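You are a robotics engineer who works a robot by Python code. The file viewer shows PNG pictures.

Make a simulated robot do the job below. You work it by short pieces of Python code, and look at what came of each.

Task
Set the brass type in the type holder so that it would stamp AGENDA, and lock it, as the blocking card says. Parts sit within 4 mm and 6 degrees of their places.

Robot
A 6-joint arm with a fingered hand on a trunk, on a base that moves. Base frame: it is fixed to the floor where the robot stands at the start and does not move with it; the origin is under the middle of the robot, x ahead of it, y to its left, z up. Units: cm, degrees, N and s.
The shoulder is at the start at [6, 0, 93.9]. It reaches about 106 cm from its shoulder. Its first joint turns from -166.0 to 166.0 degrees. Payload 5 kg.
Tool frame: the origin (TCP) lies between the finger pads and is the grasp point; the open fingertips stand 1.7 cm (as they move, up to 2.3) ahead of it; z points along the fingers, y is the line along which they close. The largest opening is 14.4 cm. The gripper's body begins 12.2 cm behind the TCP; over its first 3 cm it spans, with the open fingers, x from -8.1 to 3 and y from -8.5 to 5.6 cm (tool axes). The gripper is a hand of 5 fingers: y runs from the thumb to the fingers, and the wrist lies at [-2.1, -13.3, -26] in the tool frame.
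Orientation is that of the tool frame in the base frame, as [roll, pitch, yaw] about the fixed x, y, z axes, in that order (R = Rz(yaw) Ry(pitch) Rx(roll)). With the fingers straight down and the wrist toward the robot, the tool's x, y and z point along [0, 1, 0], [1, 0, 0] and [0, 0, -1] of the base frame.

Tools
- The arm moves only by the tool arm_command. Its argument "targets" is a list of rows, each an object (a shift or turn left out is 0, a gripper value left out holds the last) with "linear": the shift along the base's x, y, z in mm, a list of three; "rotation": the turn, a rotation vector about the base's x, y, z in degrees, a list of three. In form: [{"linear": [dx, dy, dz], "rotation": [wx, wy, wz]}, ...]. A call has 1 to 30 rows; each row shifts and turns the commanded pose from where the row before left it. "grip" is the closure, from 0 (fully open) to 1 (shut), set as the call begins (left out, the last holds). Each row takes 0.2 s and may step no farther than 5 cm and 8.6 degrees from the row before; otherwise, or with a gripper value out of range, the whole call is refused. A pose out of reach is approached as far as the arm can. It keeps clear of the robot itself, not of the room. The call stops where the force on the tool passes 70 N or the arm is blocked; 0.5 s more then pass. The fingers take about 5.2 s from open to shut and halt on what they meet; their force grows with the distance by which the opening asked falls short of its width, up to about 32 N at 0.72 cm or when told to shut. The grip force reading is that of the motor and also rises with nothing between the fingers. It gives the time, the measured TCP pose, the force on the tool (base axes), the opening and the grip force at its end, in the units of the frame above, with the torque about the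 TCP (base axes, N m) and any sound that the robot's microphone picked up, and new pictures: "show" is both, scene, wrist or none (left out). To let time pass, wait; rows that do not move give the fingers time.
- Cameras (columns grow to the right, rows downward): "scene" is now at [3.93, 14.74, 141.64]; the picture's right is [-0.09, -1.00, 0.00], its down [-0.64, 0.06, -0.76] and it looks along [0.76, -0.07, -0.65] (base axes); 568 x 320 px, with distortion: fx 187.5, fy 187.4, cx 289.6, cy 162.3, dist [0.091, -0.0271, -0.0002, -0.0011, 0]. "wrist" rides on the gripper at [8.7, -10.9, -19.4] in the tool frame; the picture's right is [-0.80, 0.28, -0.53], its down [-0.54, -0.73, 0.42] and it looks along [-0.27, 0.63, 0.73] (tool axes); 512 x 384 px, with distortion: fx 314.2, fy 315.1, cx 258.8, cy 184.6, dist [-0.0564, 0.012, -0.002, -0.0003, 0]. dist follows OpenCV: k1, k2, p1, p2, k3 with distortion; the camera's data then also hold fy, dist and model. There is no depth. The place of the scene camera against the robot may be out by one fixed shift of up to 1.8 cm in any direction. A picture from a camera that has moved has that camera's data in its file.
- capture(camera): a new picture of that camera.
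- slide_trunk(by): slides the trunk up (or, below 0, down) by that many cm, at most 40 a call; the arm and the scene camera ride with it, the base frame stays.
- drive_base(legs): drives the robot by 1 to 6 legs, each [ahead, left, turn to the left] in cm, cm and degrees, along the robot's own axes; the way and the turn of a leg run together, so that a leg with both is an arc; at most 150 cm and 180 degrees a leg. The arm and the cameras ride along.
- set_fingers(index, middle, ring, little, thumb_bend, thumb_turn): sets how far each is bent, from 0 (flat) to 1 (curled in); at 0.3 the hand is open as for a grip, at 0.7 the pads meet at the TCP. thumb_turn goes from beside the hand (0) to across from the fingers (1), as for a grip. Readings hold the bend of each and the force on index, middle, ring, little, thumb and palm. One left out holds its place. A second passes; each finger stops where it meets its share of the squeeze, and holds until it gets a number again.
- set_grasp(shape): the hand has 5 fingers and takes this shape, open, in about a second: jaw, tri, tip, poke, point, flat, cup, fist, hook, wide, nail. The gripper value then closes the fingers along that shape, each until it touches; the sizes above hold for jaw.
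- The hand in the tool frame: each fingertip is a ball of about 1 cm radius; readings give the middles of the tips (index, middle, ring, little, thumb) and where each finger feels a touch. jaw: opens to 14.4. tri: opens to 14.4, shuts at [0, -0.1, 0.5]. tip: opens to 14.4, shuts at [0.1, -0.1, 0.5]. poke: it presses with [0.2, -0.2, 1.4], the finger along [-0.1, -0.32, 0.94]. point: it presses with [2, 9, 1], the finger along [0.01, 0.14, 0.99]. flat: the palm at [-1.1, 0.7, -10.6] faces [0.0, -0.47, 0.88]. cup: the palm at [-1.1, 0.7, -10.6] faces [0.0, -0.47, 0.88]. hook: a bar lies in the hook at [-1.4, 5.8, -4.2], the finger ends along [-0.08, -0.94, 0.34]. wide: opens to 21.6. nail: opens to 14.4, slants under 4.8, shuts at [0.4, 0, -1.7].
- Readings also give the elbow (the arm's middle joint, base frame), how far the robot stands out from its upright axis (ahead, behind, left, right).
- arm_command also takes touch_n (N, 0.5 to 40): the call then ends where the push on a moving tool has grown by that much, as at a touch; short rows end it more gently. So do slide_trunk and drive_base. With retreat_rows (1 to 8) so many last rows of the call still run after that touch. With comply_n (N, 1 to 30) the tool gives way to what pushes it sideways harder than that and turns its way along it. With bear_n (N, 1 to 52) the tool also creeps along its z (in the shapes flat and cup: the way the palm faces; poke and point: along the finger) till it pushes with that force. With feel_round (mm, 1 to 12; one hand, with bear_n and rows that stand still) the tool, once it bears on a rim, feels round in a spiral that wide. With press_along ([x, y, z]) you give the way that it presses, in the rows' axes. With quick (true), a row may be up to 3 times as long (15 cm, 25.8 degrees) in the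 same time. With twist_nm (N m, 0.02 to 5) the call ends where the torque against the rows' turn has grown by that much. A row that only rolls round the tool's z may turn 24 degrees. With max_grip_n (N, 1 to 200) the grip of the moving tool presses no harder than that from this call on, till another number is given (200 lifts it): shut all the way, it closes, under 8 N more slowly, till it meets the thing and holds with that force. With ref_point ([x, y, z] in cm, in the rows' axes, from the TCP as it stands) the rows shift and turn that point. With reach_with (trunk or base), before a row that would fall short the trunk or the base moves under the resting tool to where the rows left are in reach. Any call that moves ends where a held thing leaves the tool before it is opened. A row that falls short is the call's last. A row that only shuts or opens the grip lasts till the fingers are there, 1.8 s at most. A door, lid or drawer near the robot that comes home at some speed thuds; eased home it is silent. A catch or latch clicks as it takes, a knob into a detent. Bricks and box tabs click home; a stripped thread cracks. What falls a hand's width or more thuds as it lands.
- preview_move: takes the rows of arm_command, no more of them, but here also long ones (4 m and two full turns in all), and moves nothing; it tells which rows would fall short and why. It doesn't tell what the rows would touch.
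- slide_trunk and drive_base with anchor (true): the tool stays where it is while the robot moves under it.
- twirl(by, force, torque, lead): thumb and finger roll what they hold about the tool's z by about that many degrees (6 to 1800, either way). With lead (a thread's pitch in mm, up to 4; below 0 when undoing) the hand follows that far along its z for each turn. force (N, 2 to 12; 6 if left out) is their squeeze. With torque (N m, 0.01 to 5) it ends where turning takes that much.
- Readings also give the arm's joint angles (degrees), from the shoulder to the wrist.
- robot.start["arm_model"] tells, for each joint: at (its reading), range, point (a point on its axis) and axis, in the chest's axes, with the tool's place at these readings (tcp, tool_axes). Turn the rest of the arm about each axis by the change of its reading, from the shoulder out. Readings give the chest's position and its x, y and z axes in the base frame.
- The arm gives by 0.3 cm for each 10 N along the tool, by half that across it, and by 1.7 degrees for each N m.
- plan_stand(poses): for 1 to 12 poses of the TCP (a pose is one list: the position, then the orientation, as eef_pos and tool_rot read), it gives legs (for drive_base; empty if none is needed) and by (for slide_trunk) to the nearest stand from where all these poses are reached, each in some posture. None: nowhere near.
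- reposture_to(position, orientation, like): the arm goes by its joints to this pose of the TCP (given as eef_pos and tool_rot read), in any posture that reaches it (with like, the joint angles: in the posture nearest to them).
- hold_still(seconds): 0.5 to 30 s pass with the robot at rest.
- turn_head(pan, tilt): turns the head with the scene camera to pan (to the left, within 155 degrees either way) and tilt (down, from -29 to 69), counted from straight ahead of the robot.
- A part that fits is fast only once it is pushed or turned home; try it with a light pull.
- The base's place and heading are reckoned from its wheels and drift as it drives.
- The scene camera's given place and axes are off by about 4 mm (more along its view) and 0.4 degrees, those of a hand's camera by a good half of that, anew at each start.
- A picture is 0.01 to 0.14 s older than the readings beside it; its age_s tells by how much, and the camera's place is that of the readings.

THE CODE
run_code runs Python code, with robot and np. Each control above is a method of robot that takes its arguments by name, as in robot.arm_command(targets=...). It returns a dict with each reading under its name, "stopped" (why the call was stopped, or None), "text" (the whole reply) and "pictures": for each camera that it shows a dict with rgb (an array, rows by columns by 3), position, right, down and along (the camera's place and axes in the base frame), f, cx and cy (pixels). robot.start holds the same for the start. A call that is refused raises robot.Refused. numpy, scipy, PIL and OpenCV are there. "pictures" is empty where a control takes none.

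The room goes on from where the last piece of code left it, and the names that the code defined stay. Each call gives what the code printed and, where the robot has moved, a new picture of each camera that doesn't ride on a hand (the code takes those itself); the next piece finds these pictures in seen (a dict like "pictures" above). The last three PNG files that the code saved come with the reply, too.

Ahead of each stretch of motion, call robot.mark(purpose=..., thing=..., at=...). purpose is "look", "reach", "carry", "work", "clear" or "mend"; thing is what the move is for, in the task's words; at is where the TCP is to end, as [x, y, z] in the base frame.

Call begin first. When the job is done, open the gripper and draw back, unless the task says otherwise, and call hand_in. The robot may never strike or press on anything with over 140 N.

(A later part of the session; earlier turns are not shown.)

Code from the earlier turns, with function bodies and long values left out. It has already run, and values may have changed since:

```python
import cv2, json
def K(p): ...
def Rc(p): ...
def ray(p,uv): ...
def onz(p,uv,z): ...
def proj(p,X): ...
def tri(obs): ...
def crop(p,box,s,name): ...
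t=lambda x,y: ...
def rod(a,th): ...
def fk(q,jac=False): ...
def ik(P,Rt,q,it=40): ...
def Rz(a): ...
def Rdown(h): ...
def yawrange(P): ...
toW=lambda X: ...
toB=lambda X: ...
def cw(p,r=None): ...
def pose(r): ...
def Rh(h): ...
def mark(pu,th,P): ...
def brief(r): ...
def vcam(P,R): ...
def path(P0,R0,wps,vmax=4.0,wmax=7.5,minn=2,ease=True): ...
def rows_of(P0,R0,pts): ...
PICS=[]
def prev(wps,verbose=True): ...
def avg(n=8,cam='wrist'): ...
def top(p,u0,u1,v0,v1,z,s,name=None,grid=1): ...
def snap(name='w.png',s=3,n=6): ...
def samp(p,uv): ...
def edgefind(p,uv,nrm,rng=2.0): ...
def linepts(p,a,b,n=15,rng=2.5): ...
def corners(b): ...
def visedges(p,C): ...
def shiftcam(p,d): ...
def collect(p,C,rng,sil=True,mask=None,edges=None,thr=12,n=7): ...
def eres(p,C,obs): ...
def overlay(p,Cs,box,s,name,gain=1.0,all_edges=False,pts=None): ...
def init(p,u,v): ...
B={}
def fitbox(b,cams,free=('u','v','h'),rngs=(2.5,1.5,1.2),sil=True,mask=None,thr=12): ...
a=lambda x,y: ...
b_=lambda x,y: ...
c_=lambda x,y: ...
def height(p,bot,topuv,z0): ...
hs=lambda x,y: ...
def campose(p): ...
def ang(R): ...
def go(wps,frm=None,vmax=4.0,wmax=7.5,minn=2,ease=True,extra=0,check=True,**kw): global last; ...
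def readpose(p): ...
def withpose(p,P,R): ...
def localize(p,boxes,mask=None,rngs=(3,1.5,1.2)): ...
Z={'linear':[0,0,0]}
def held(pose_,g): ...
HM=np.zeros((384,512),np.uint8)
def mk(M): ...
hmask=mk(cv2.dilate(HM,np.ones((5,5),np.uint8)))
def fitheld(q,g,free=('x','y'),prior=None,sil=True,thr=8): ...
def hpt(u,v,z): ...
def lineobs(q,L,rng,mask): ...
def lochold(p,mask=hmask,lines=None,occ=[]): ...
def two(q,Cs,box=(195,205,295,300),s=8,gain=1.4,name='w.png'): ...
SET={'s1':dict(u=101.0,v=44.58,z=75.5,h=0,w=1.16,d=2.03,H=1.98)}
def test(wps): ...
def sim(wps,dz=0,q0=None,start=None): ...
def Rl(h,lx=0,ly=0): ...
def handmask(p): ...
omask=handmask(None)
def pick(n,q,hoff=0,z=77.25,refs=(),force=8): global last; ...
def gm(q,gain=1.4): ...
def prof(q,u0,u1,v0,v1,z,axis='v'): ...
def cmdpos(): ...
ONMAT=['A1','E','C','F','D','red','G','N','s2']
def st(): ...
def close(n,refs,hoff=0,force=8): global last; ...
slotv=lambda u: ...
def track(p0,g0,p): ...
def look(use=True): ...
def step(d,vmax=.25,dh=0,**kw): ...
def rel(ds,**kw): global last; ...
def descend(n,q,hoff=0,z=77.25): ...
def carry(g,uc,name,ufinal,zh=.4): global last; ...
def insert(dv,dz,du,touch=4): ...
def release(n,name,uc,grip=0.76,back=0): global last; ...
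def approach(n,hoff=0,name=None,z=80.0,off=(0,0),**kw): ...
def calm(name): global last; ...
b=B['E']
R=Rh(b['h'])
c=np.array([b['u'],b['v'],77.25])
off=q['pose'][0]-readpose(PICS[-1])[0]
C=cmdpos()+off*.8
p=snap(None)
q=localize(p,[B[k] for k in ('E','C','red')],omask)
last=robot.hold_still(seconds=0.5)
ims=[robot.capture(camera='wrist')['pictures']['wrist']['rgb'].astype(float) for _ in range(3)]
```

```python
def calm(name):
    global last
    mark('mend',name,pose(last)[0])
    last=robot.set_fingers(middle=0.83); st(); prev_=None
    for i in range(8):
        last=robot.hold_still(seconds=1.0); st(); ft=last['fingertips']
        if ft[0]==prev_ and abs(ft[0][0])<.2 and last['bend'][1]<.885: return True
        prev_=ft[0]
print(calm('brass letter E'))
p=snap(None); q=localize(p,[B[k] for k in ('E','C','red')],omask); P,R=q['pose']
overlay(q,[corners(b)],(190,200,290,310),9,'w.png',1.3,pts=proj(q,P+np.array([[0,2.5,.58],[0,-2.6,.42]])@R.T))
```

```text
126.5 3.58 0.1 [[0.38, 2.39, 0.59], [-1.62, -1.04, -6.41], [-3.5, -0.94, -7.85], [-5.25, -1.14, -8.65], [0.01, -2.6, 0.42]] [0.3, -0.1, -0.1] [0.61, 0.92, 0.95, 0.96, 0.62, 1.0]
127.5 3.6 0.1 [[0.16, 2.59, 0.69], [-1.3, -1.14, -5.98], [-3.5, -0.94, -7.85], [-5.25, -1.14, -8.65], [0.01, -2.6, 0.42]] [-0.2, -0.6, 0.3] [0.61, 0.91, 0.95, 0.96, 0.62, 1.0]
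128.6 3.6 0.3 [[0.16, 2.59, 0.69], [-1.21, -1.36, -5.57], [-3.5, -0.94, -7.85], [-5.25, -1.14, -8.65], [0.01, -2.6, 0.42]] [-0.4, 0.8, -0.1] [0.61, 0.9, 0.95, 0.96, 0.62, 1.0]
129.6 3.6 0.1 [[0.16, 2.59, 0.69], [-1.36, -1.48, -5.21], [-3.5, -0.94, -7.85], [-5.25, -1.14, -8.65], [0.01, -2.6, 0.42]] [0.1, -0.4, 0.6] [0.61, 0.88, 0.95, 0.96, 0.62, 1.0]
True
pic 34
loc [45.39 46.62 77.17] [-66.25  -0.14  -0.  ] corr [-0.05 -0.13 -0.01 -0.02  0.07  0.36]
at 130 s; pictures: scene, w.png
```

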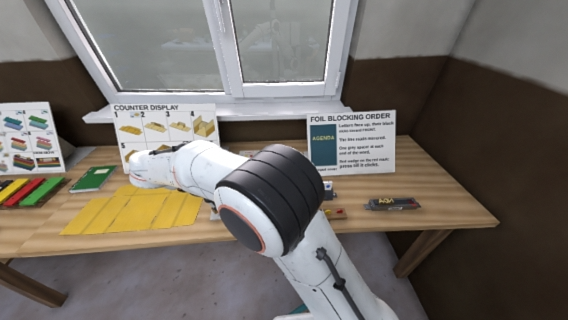

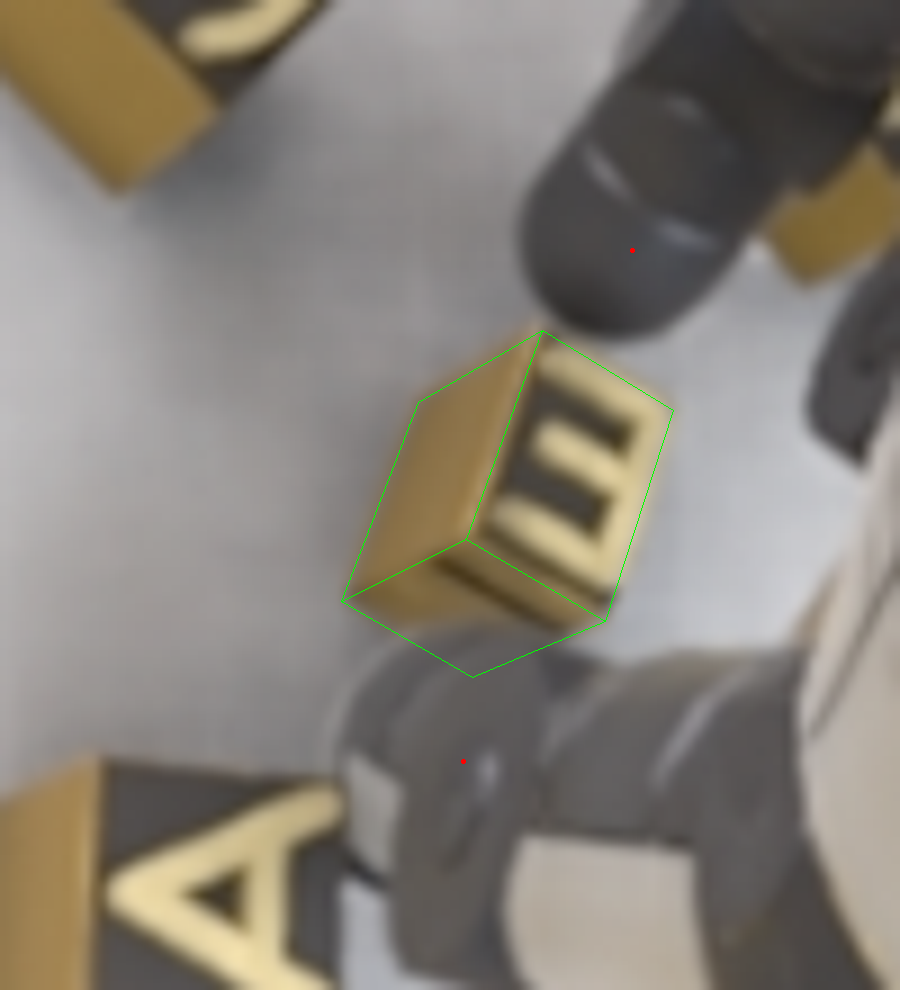

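```python
mark('reach','brass letter E',pose(last)[0])
def close(n,refs,hoff=0,force=8):
    global last
    b=B[n]
    assert abs(last['fingertips'][0][0])<.2 and last['fingertips'][1][0]>-1.45,'jitter'
    last=robot.arm_command(targets=[Z]*2,grip=1,max_grip_n=force); brief(last); st()
    p=snap(None); q=localize(p,[B[k] for k in refs],omask)
    P,R=q['pose']; c=R.T@(np.array([b['u'],b['v'],75.0])-P)
    w_,d_=(b['w'],b['d']) if hoff%180==0 else (b['d'],b['w'])
    y0=(last['fingertips'][0][1]+last['fingertips'][4][1])/2+.12
    g=fitheld(q,dict(x=c[0],y=y0,zb=c[2],w=w_,d=d_,H=b['H']),('x','y','h'))
    two(q,[corners(held(q['pose'],g))],name='s.png')
    return q,g
q,G0=close('E',('C','red')); P0g=PICS[-1]
```

```text
t 131.1 P [45.4  46.74 77.11] h,tilt [-66.6   -0.18  -0.08] F [0.  0.  0.9] w 1.82 gf 8.3 ff [7.0, 0.0, 0.0, 0.1, 7.0, 0.1] stop None
   tips [0.07, 1.82, 0.48] [-0.01, -2.01, 0.38] q [-50.5, 28.4, 0.0, 88.2, -63.5, 101.2, 96.3] {'mean force': [-0.03, -0.18, -0.04], 'touch': [[0.02, 1.03, 0.44], None, None, None, [-0.01, -1.15, 0.39]], "joints allow a turn about the tool's z of": [120.0, -90.0]}
131.1 1.82 8.3 [[0.07, 1.82, 0.48], [-1.18, -0.45, -7.58], [-3.44, -0.96, -8.68], [-5.15, -1.0, -9.55], [-0.01, -2.01, 0.38]] [0.0, 0.0, 0.9] [0.65, 0.97, 0.99, 1.0, 0.65, 1.0]
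pic 35
loc [45.41 46.63 77.11] [-66.3   -0.13  -0.03] corr [-0.02 -0.12 -0.04 -0.    0.05  0.32]
held {'x': 0.1, 'y': 0.04, 'zb': 2.11, 'w': 1.41, 'd': 2.05, 'H': 2.2, 'h': 0.44} res 0.19 23
at 131 s; pictures: scene, s.png
```

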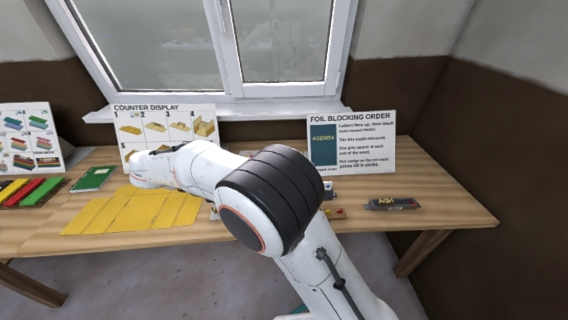

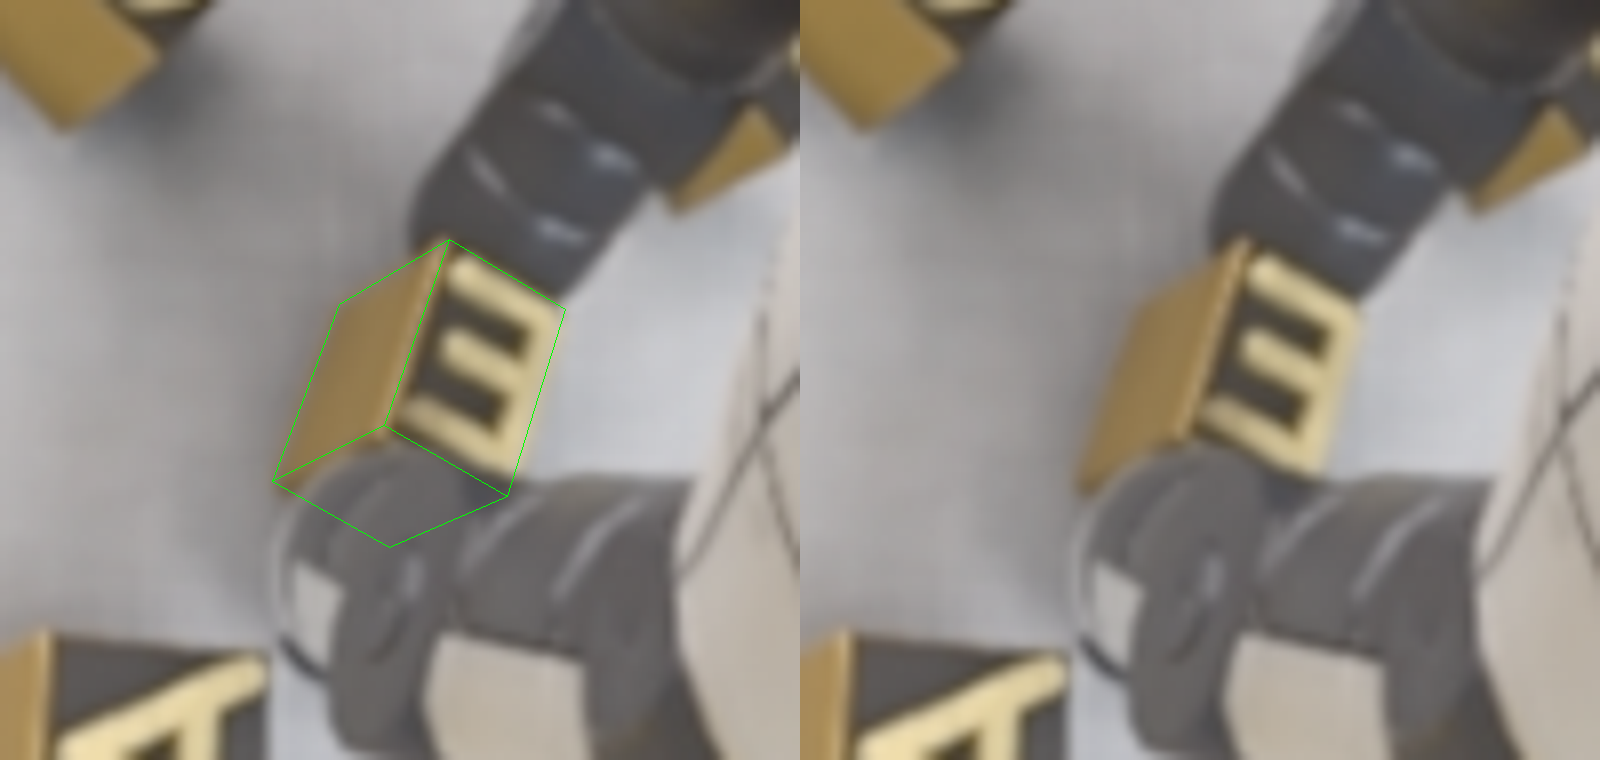

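```python
B['A1']=fitbox(dict(B['A1'],h=45,v=B['A1']['v']+.13,u=B['A1']['u']-.03),[q],mask=hmask)
carry(G0,108.42,'brass letter E',107.9); ONMAT.remove('E')
q,g=look(False); track(P0g,G0,PICS[-1]); st()
```

```text
{'u': 40.48, 'v': 46.28, 'z': 75.0, 'h': 45.3, 'w': 1.92, 'd': 2.05, 'H': 2.2} med res 0.1 41
t 136.9 P [108.58  44.63  79.27] h,tilt [-0.7 -0.3  0.2] F [-0.14  0.04 -0.6 ] w 1.86 gf 8.0 ff [6.8, 0.0, 0.0, 0.0, 6.9, 0.0] stop None
   tips [0.07, 1.82, 0.48] [-0.01, -2.01, 0.38] q [48.0, 1.7, 0.0, 120.8, 31.9, 45.2, -88.2] {'touch': [[0.13, 0.96, 0.53], None, None, None, [0.01, -1.09, 0.4]], "joints allow a turn about the tool's z of": [20.0, -80.0]}
target [108.52  44.42  79.19]
pic 36
loc [108.54  44.54  79.23] [-1.23 -0.36  0.31] corr [-0.04 -0.08 -0.02 -0.05  0.13 -0.52] n 68 res 0.32
cmd [108.51  44.43  79.19] read [108.59  44.62  79.25]
foot u 107.71 109.15 dv 0.04 z 77.12 h [-0.79 -0.36  0.31]
track du,dv,dh [-0.02  0.02  1.41] rms 0.25
136.9 1.86 8.0 [[0.07, 1.82, 0.48], [-1.18, -0.33, -8.34], [-3.67, -0.61, -9.33], [-5.19, -0.86, -10.02], [-0.01, -2.01, 0.38]] [-0.1, 0.1, -0.6] [0.65, 1.0, 1.0, 1.0, 0.65, 1.0]
at 137 s; pictures: scene, w.png, c.png
```

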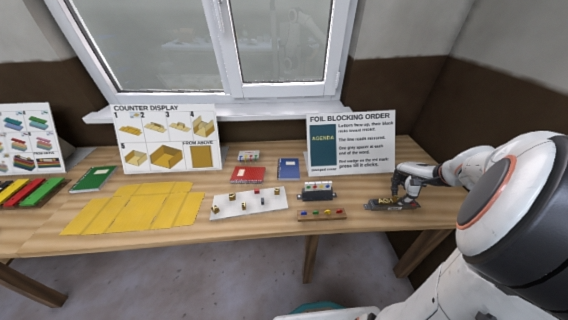

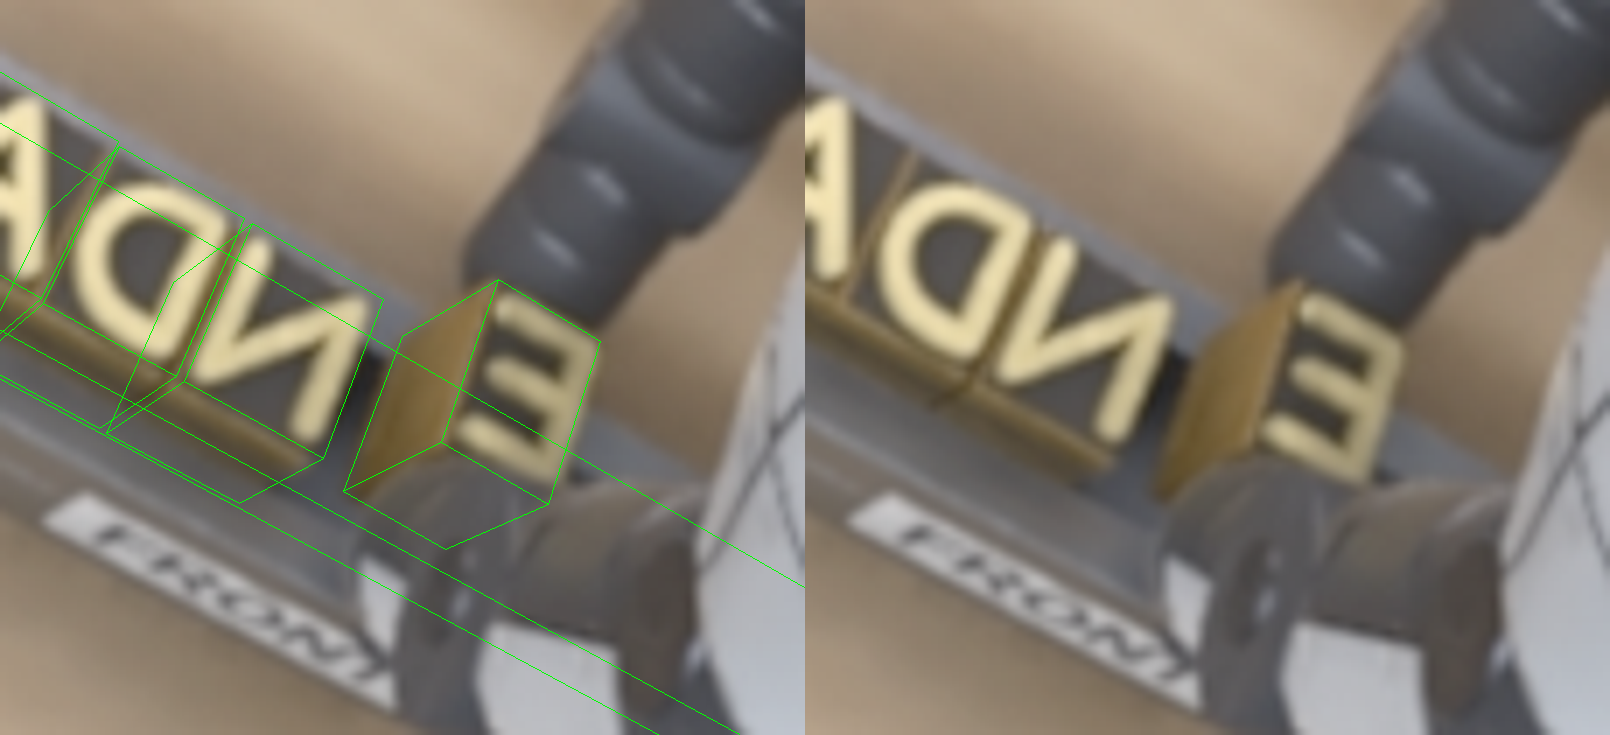

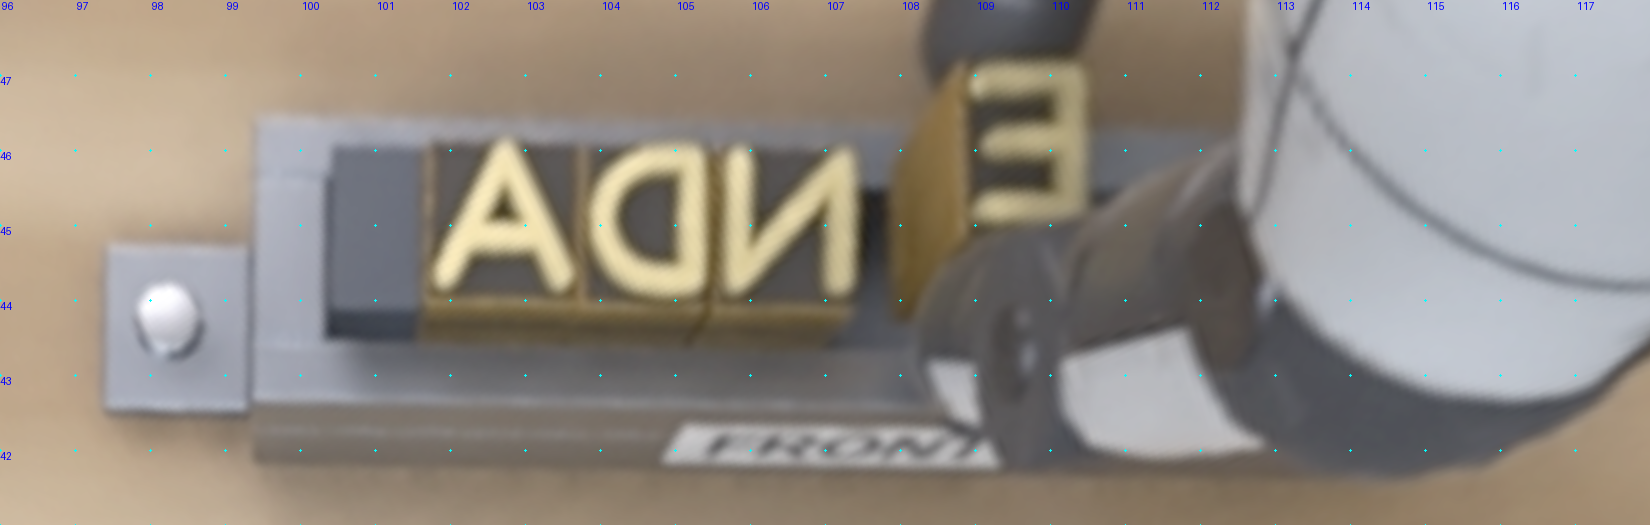

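```python
qr=withpose(PICS[-1],*readpose(PICS[-1])); print(prof(qr,107.55,107.75,43,47,76.68),prof(qr,104.5,105,42.3,43.8,76.68))
def insert(dv,dz,du,touch=4,pre=3):
    zs=np.array([.03]*pre+[.06,.09,.13,.2,.22,.19]); zs*=dz/zs.sum()
    rows=[[0,dv if i==0 else 0,-z] for i,z in enumerate(zs)]
    if du: rows+=[[-du*a,0,0] for a in(.35,.33,.2,.12)]
    return rel(rows+[[0,0,0]]*3,touch_n=touch)
insert(.01,.87,.70)
hmask=mk(cv2.dilate(HM,np.ones((13,13),np.uint8)))
q,g=look(False)
```

```text
[(43.42, 13), (43.97, 4), (44.2, 4), (44.36, 3), (44.5, 4), (44.61, 4), (45.57, 35), (46.46, 7)] [(42.6, 17), (42.74, 18), (43.0, 5), (43.07, 5), (43.43, 11), (43.57, 5)]
t 140.2 P [108.    44.38  78.29] h,tilt [-0.7 -0.2  0.1] F [ 0.65  1.88 -0.8 ] w 1.86 gf 8.0 ff [7.6, 0.0, 0.0, 0.0, 6.1, 0.0] stop None
   tips [0.05, 1.86, 0.53] [-0.01, -1.93, 0.4] q [47.6, 1.5, 0.0, 122.4, 33.5, 43.7, -89.1] {'mean force': [1.15, 1.4, -0.89], 'touch': [[0.08, 1.07, 0.59], None, None, None, [-0.03, -0.97, 0.4]], "joints allow a turn about the tool's z of": [20.0, -80.0]}
pic 37
loc [107.94  44.39  78.37] [-1.19 -0.26  0.33] corr [-0.12  0.01 -0.   -0.    0.24 -0.42] n 64 res 0.42
cmd [107.8   44.44  78.28] read [108.05  44.38  78.37]
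foot u 107.11 108.54 dv -0.11 z 76.25 h [-0.75 -0.26  0.33]
at 140 s; pictures: scene, w.png, c.png
```

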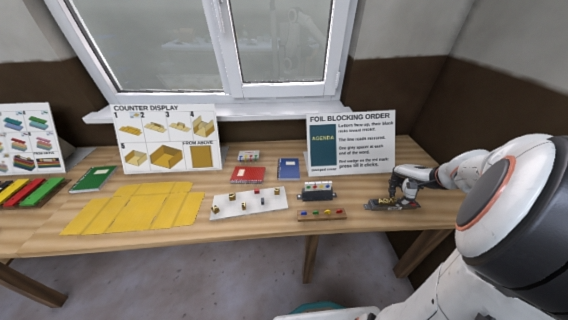

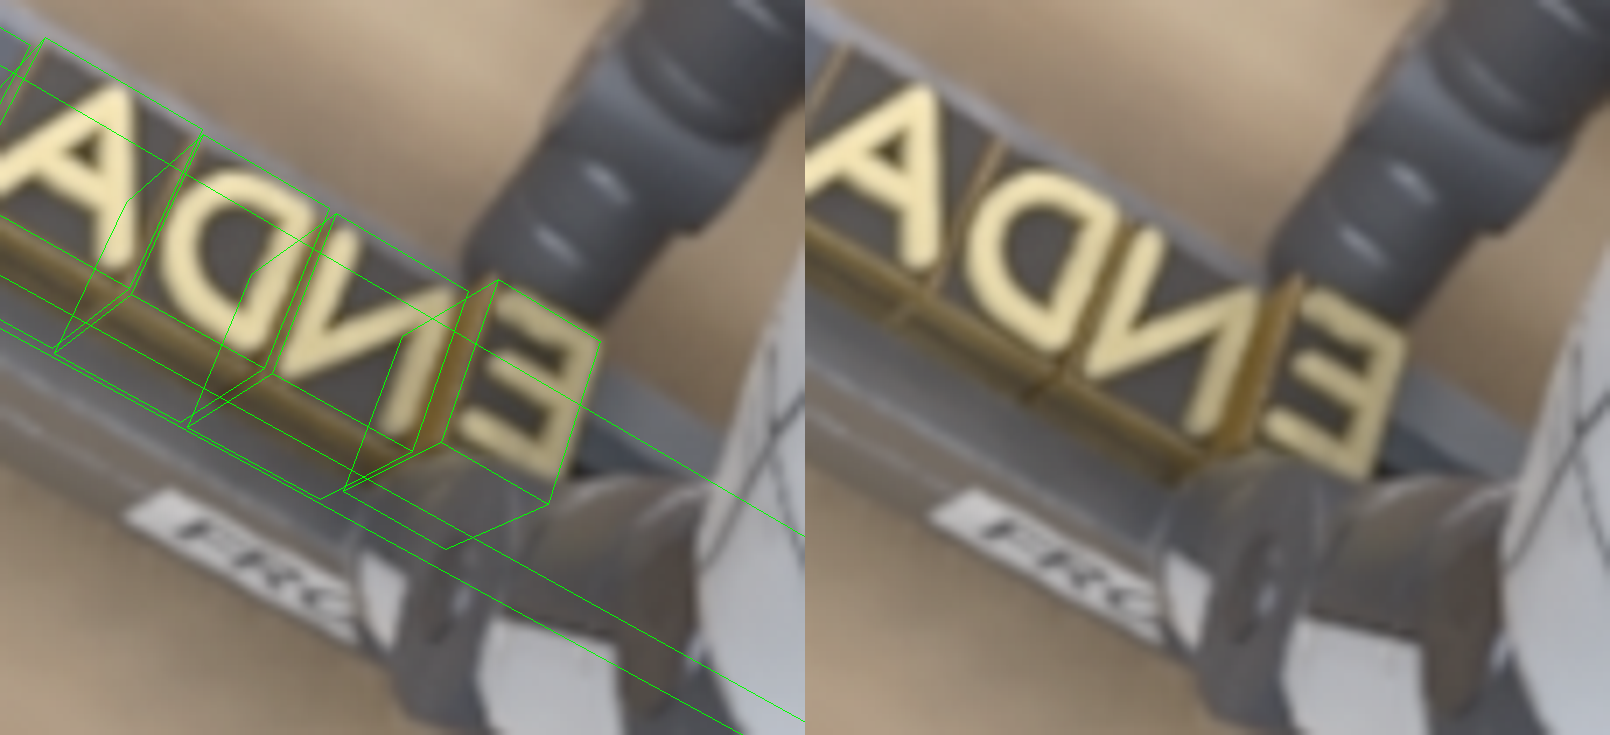

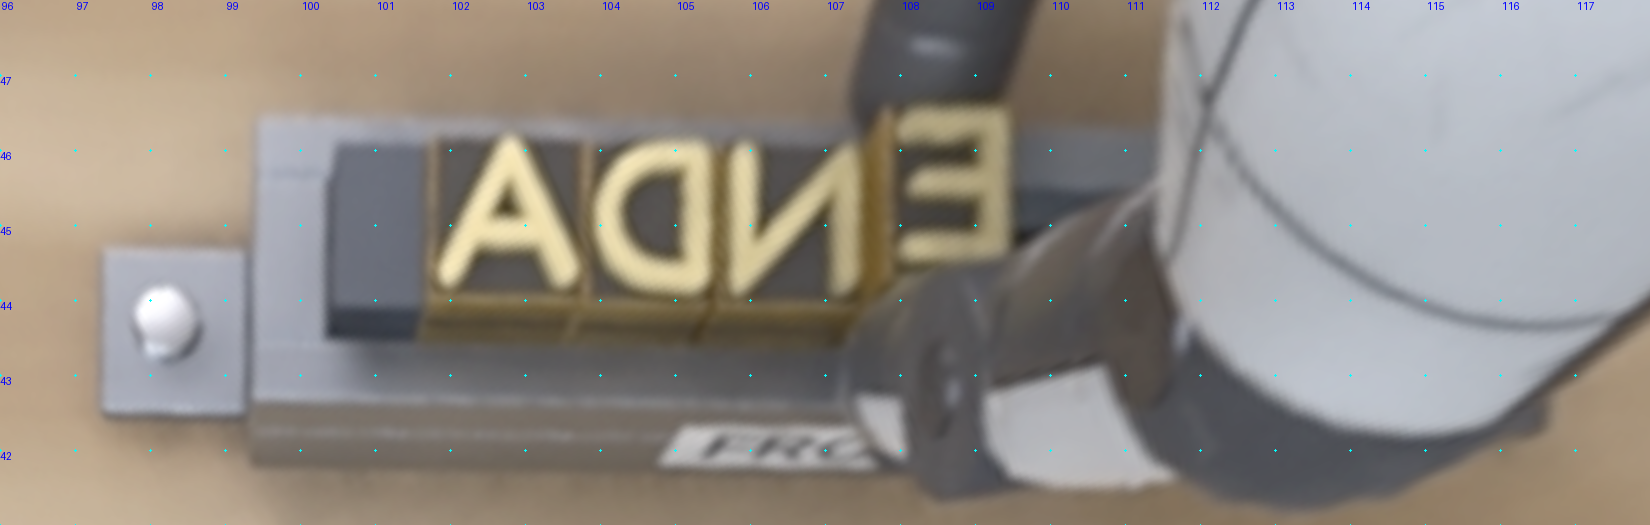

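```python
q=release('E','brass letter E',107.87,0.735); st()
```

```text
t 141.8 P [108.02  44.37  78.24] h,tilt [-0.7 -0.3  0.2] F [-0.04 -0.14  0.2 ] w 4.11 gf 0.1 ff [0.0, 0.1, 0.0, 0.0, 0.0, 0.0] stop None
   tips [-0.07, 3.03, 0.52] [-0.09, -3.01, 0.44] q [47.6, 1.6, 0.0, 122.3, 33.5, 43.7, -89.1] {'mean force': [0.42, 0.37, -0.37], "joints allow a turn about the tool's z of": [20.0, -80.0]}
pic 38
loc [107.95  44.43  78.34] [-0.82 -0.36  0.3 ] corr [-0.12  0.06  0.03 -0.02  0.14 -0.06] n 64 res 0.31
141.8 4.11 0.1 [[-0.07, 3.03, 0.52], [-1.31, -0.5, -7.08], [-3.48, -0.86, -8.23], [-5.24, -1.1, -9.19], [-0.09, -3.01, 0.44]] [-0.1, -0.1, 0.2] [0.58, 0.95, 0.97, 0.98, 0.59, 1.0]
at 142 s; pictures: scene, c.png
```

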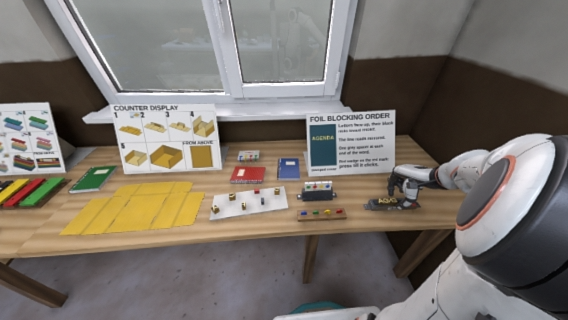

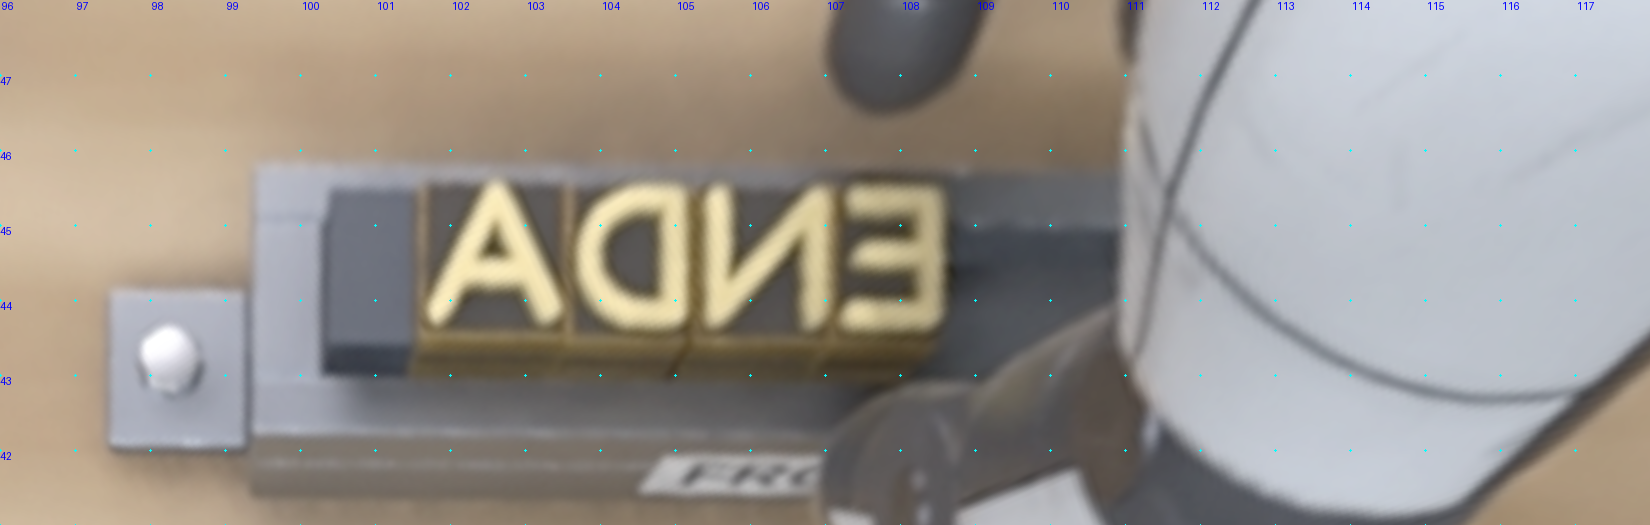

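```python
SET['E'].update(u=107.87,w=1.5); SET['N'].update(u=106.2)
q=approach('G',hoff=-360,name='brass letter G')
```

```text
t 147.8 P [63.47 53.65 80.  ] h,tilt [175.2   -0.11  -0.09] F [0.03 0.94 0.1 ] w 4.1 gf 0.1 ff [0.1, 0.1, 0.1, 0.0, 0.0, 0.0] stop None
   tips [-0.07, 3.03, 0.52] [-0.06, -2.96, 0.36] q [-14.3, 40.5, 0.0, 64.8, -42.4, 141.4, 145.5] {"joints allow a turn about the tool's z of": [20.0, -190.0]}
pic 39
loc [63.32 53.6  80.08] [175.31  -0.18  -0.06] corr [-0.11 -0.07  0.05 -0.02  0.06  0.02]
cmd [63.68 53.53 79.97] [[-0.07, 3.03, 0.52], [-1.23, -0.59, -6.68]]
at 148 s; pictures: scene, w.png
```

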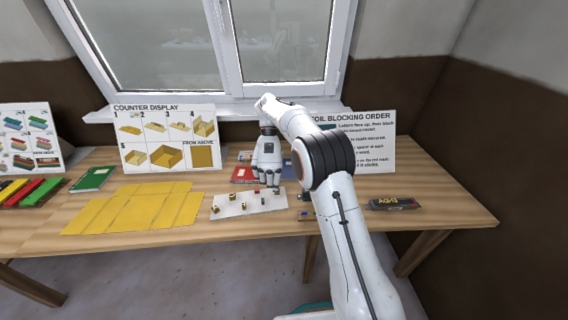

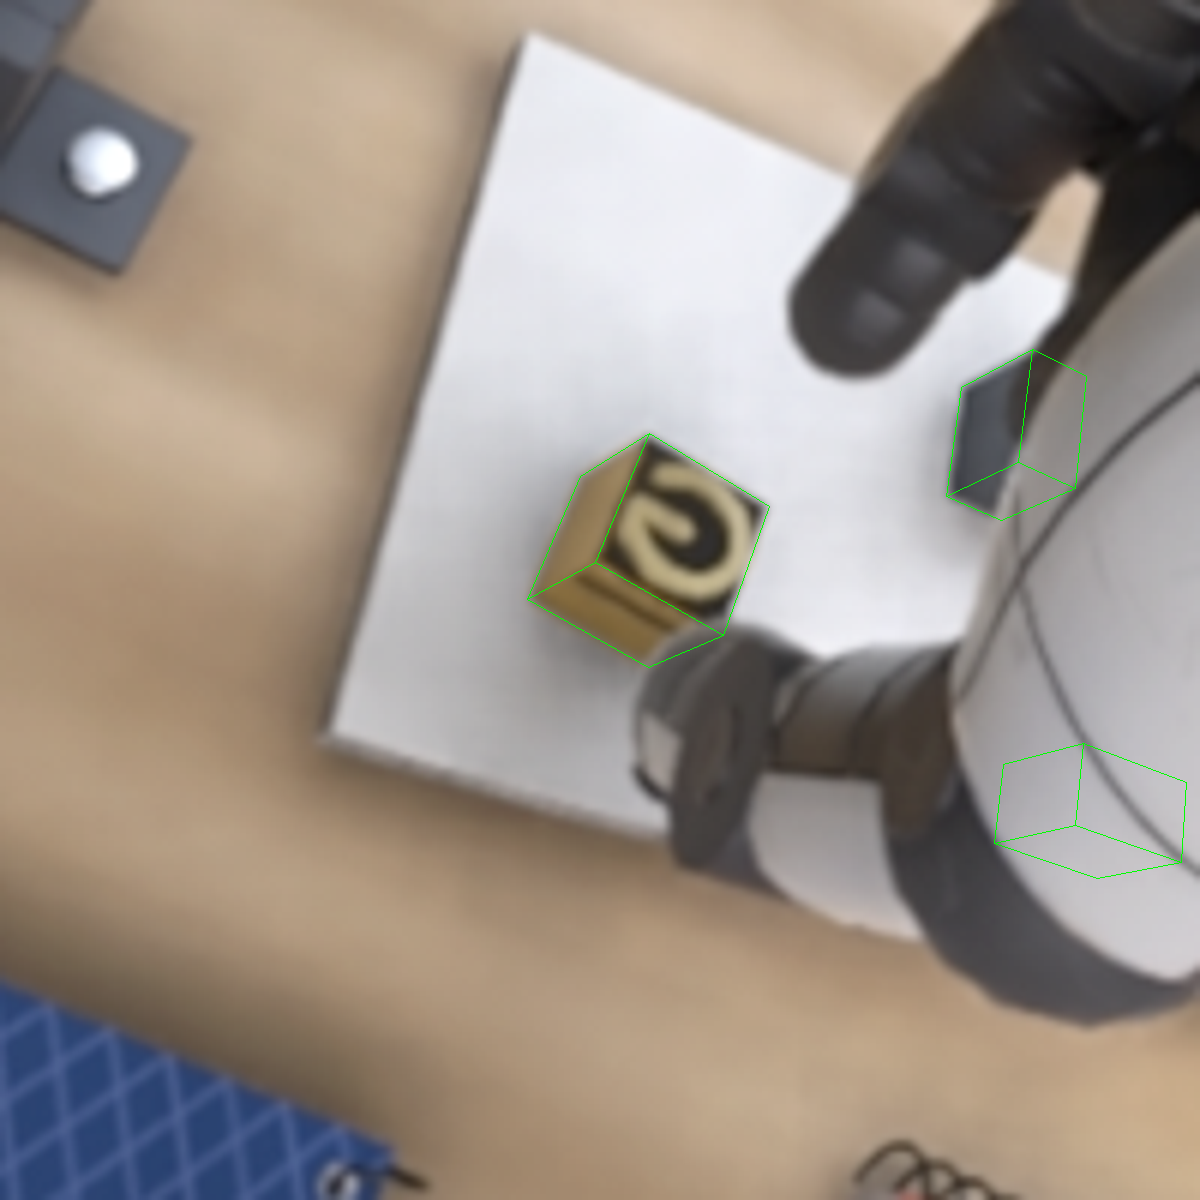

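```python
descend('G',q,z=77.3)
q,G0=close('G',('s2',)); P0g=PICS[-1]
```

```text
t 150.0 P [63.66 53.44 77.21] h,tilt [175.3   -0.18   0.22] F [ 0.42  0.47 -0.4 ] w 4.1 gf 0.0 ff [0.0, 0.0, 0.1, 0.0, 0.0, 0.0] stop None
   tips [-0.07, 3.03, 0.52] [-0.06, -2.96, 0.36] q [-14.1, 41.3, 0.0, 67.6, -37.9, 135.0, 149.1] {"joints allow a turn about the tool's z of": [20.0, -190.0]}
t 152.1 P [63.64 53.44 77.18] h,tilt [175.3   -0.18   0.22] F [ 0.5  -0.06 -0.3 ] w 1.74 gf 8.0 ff [7.2, 0.1, 0.1, 0.1, 7.5, 0.0] stop None
   tips [0.2, 1.77, 0.62] [-0.03, -2.01, 0.46] q [-14.1, 41.3, 0.0, 67.6, -37.8, 135.0, 149.1] {'mean force': [0.02, -0.1, 0.21], 'touch': [[0.1, 0.95, 0.62], None, None, None, [0.11, -1.05, 0.38]], "joints allow a turn about the tool's z of": [20.0, -190.0]}
152.1 1.74 8.0 [[0.2, 1.77, 0.62], [-1.2, -0.51, -7.56], [-3.58, -0.96, -8.79], [-5.08, -1.1, -9.54], [-0.03, -2.01, 0.46]] [0.4, -0.3, -0.3] [0.65, 0.97, 0.99, 1.0, 0.65, 1.0]
pic 40
loc [63.61 53.49 77.22] [175.33  -0.22   0.23] corr [0. 0. 0. 0. 0. 0.]
held {'x': 0.18, 'y': -0.09, 'zb': 2.22, 'w': 2.08, 'd': 2.05, 'H': 2.2, 'h': 1.08} res 0.1 26
at 152 s; pictures: scene, s.png
```

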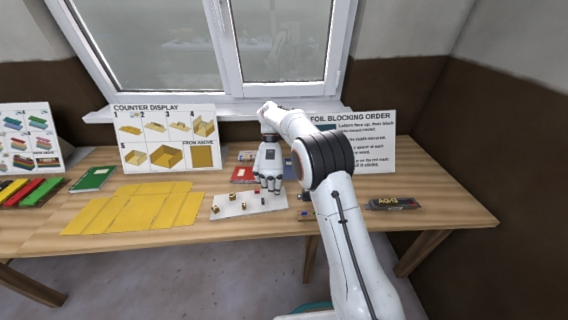

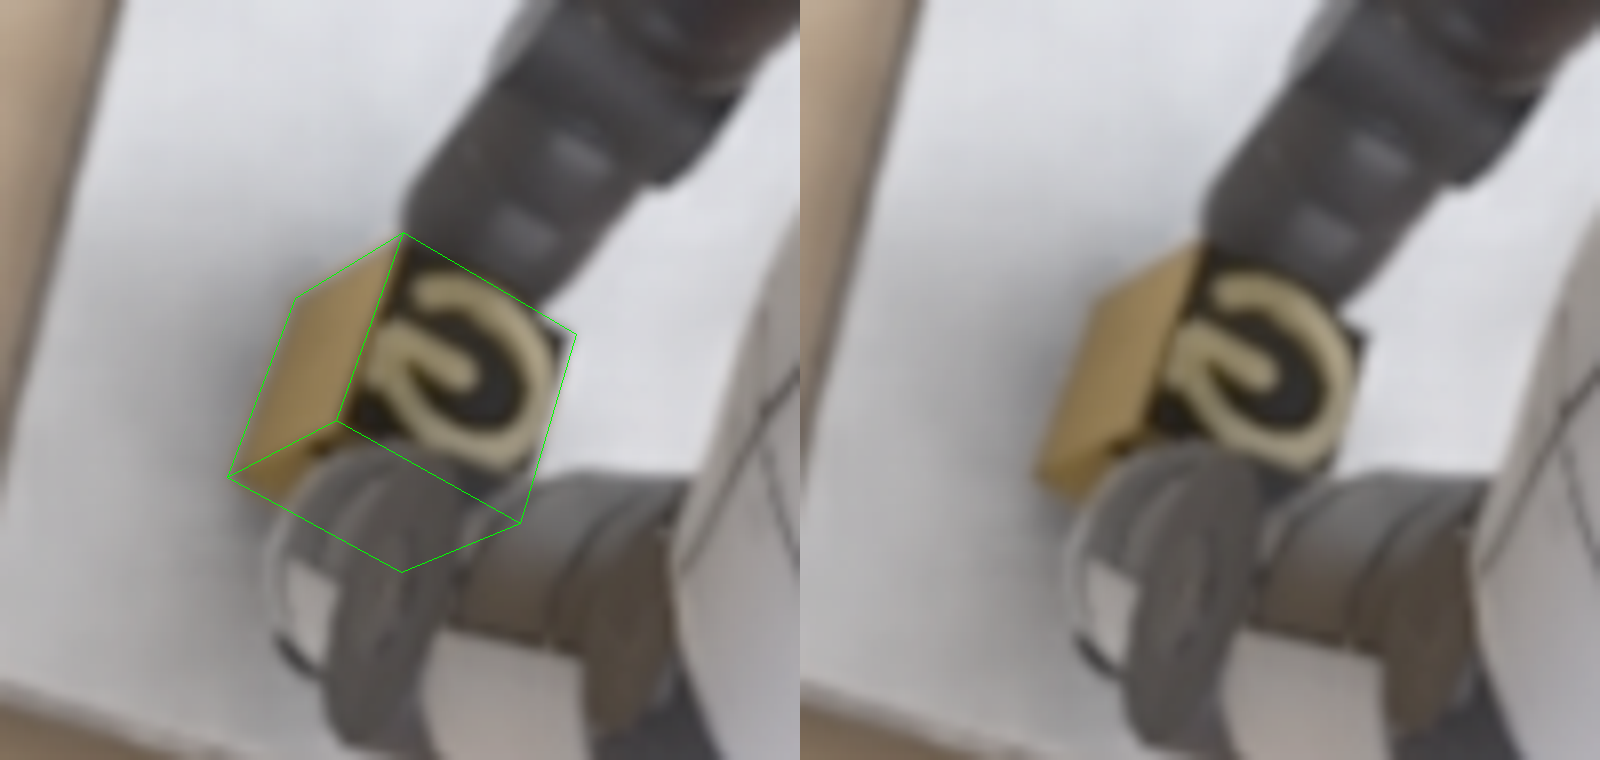

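```python
def carry(g,uc,name,ufinal,zh=.4):
    global last
    P,R=pose(last); C=cmdpos(); h0=ang(R)[0]; h=-.3-g.get('h',0)*.6
    if h0>150: h0-=360
    T=np.array([uc+g['x'],slotv(uc)-g['y']-.025,76.68+g['zb']+zh])
    mark('carry',name,[ufinal,T[1],78.3])
    u1=max(P[0]+3.5,68); vm=48.5 if h0>-30 else 50.5
    wps=[(C+[0,0,3.2],R),([u1,(P[1]*2+vm)/3,86.8],Rh(h0+(h-h0)*.3)),([88,vm,86.8],Rh(h0+(h-h0)*.68)),(T+[-.3,0,3],Rh(h)),(T+[0,0,.5],Rh(h))]
    pts=path(C,R,wps,4.0,8.5)+[(T+[0,0,.22],Rh(h)),(T+[0,0,.08],Rh(h)),(T,Rh(h))]
    rows=rows_of(C,R,pts); assert len(rows)<=30,len(rows)
    x=robot.preview_move(targets=rows); assert 'every row is in reach' in x,x['text']
    last=robot.arm_command(targets=rows); brief(last); print('target',T)
carry(G0,110.23,'brass letter G',109.85); ONMAT.remove('G')
q,g=look(False); track(P0g,G0,PICS[-1]); st()
```

```text
t 159.1 P [110.46  44.68  79.21] h,tilt [-1.3  0.   0.1] F [ 1.13 -0.16 -1.1 ] w 1.81 gf 8.2 ff [7.5, 0.1, 0.0, 0.0, 7.5, 0.0] stop None
   tips [0.06, 1.84, 0.65] [0.13, -1.92, 0.4] q [49.5, 3.6, 0.0, 118.7, 32.0, 46.0, -89.4] {'touch': [[0.08, 1.13, 0.6], None, None, None, [0.12, -0.97, 0.43]], "joints allow a turn about the tool's z of": [20.0, -80.0]}
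target [110.41  44.58  79.3 ]
pic 41
loc [110.26  44.71  79.18] [-1.6  -0.13  0.44] corr [-0.09  0.    0.01 -0.09  0.29 -0.31] n 80 res 0.34
cmd [110.36  44.61  79.27] read [110.36  44.7   79.17]
foot u 109.01 111.11 dv 0.1 z 76.95 h [-0.52 -0.13  0.44]
track du,dv,dh [-0.04  0.05 -2.02] rms 0.47
159.1 1.81 8.2 [[0.06, 1.84, 0.65], [-1.18, -0.31, -8.37], [-3.55, -0.63, -9.31], [-5.27, -0.81, -10.04], [0.13, -1.92, 0.4]] [0.9, -0.7, -1.1] [0.65, 1.0, 1.0, 1.0, 0.65, 1.0]
at 159 s; pictures: scene, w.png, c.png
```

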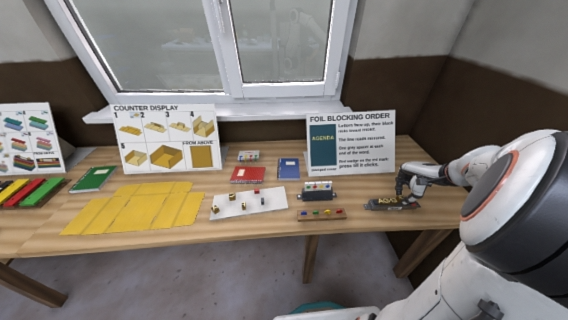

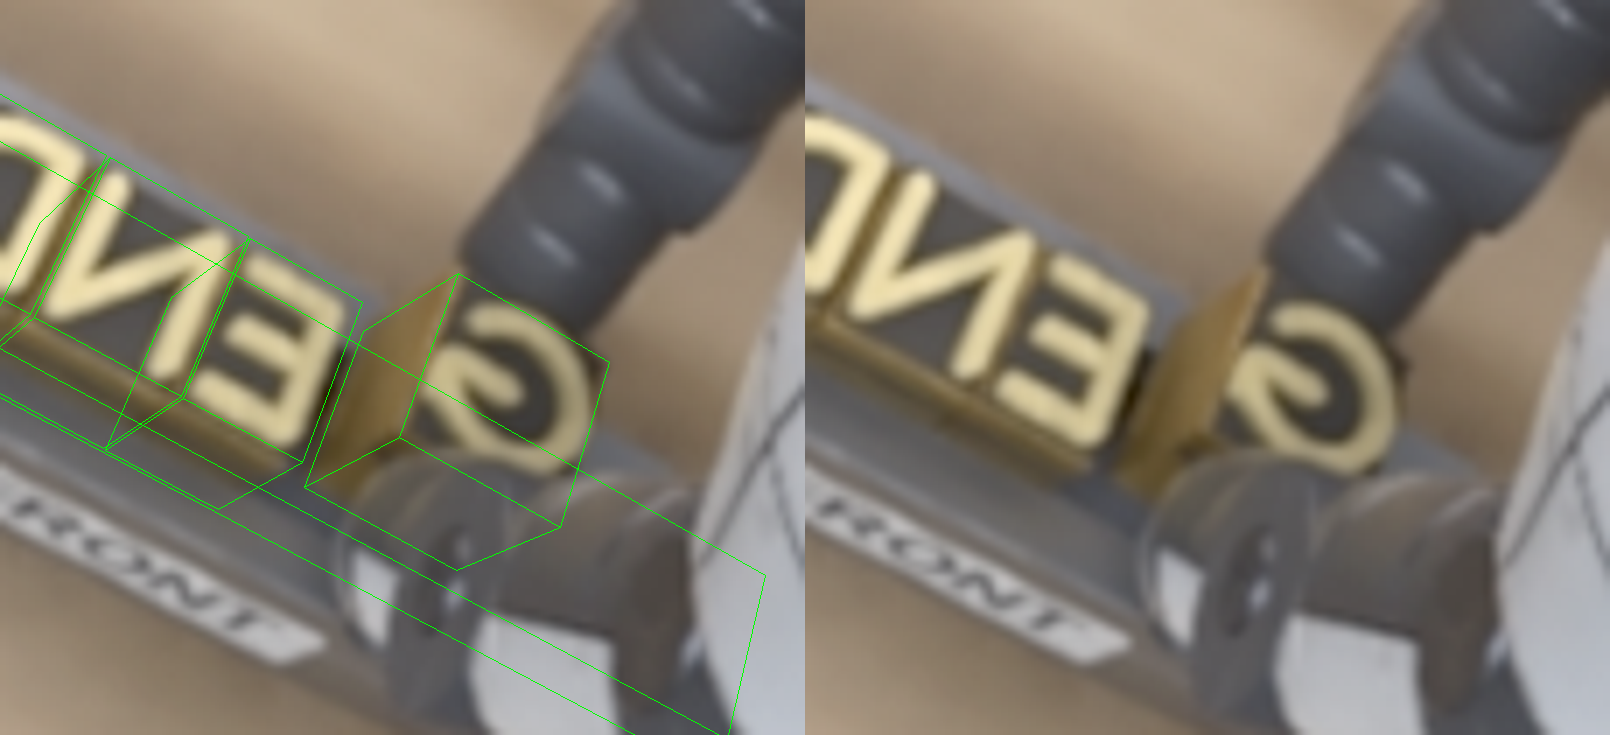

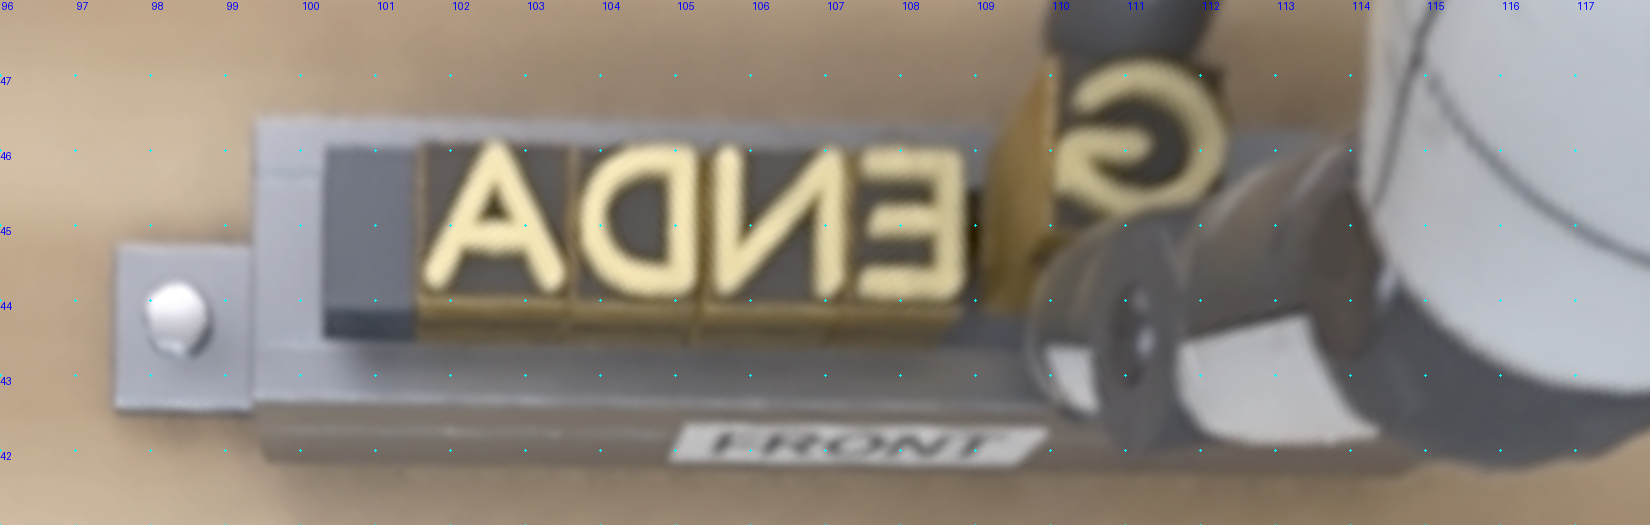

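```python
print('slot',prof(q,108.95,109.03,43,46.2,76.68),'foot front',prof(q,109.2,109.55,43,44.4,76.68))
def footback(q,g):
    # back-left vertical edge of the held piece against the rim
    hb=held(q['pose'],g); C=corners(hb); X=C[2]+np.linspace(.15,.8,9)[:,None]*(C[6]-C[2]); uv=proj(q,X); d=uv[-1]-uv[0]; d/=np.linalg.norm(d); n=np.array([-d[1],d[0]])
    e,gm_=edgefind(q,uv,np.tile(n,(9,1)),3); k=((proj(q,X+[0,1,0])-uv)@n); print('back edge dy',((e-uv)@n/k).round(2),gm_.round())
footback(q,G0)
g2=fitheld(q,dict(G0,y=0.02),('x','y'),sil=False,thr=6)
top(gm(q),106,113,42.5,48,76.68,180,'c.png',grid=.5)
```

```text
slot [(43.35, 13), (43.84, 5), (44.14, 5), (44.27, 4), (44.59, 5), (44.78, 4), (45.02, 6), (45.48, 32), (45.97, 4)] foot front [(43.32, 9), (43.8, 7), (44.03, 3)]
back edge dy [ 0.1   0.1   0.07  0.04  0.03  0.03 -0.43 -0.38 -0.42] [20. 18. 13.  9.  8. 10.  0. 18.  0.]
held {'x': 0.2, 'y': 0.0, 'zb': 2.22, 'w': 2.08, 'd': 2.05, 'H': 2.2, 'h': 1.08} res 0.38 37
at 159 s; pictures: c.png
```

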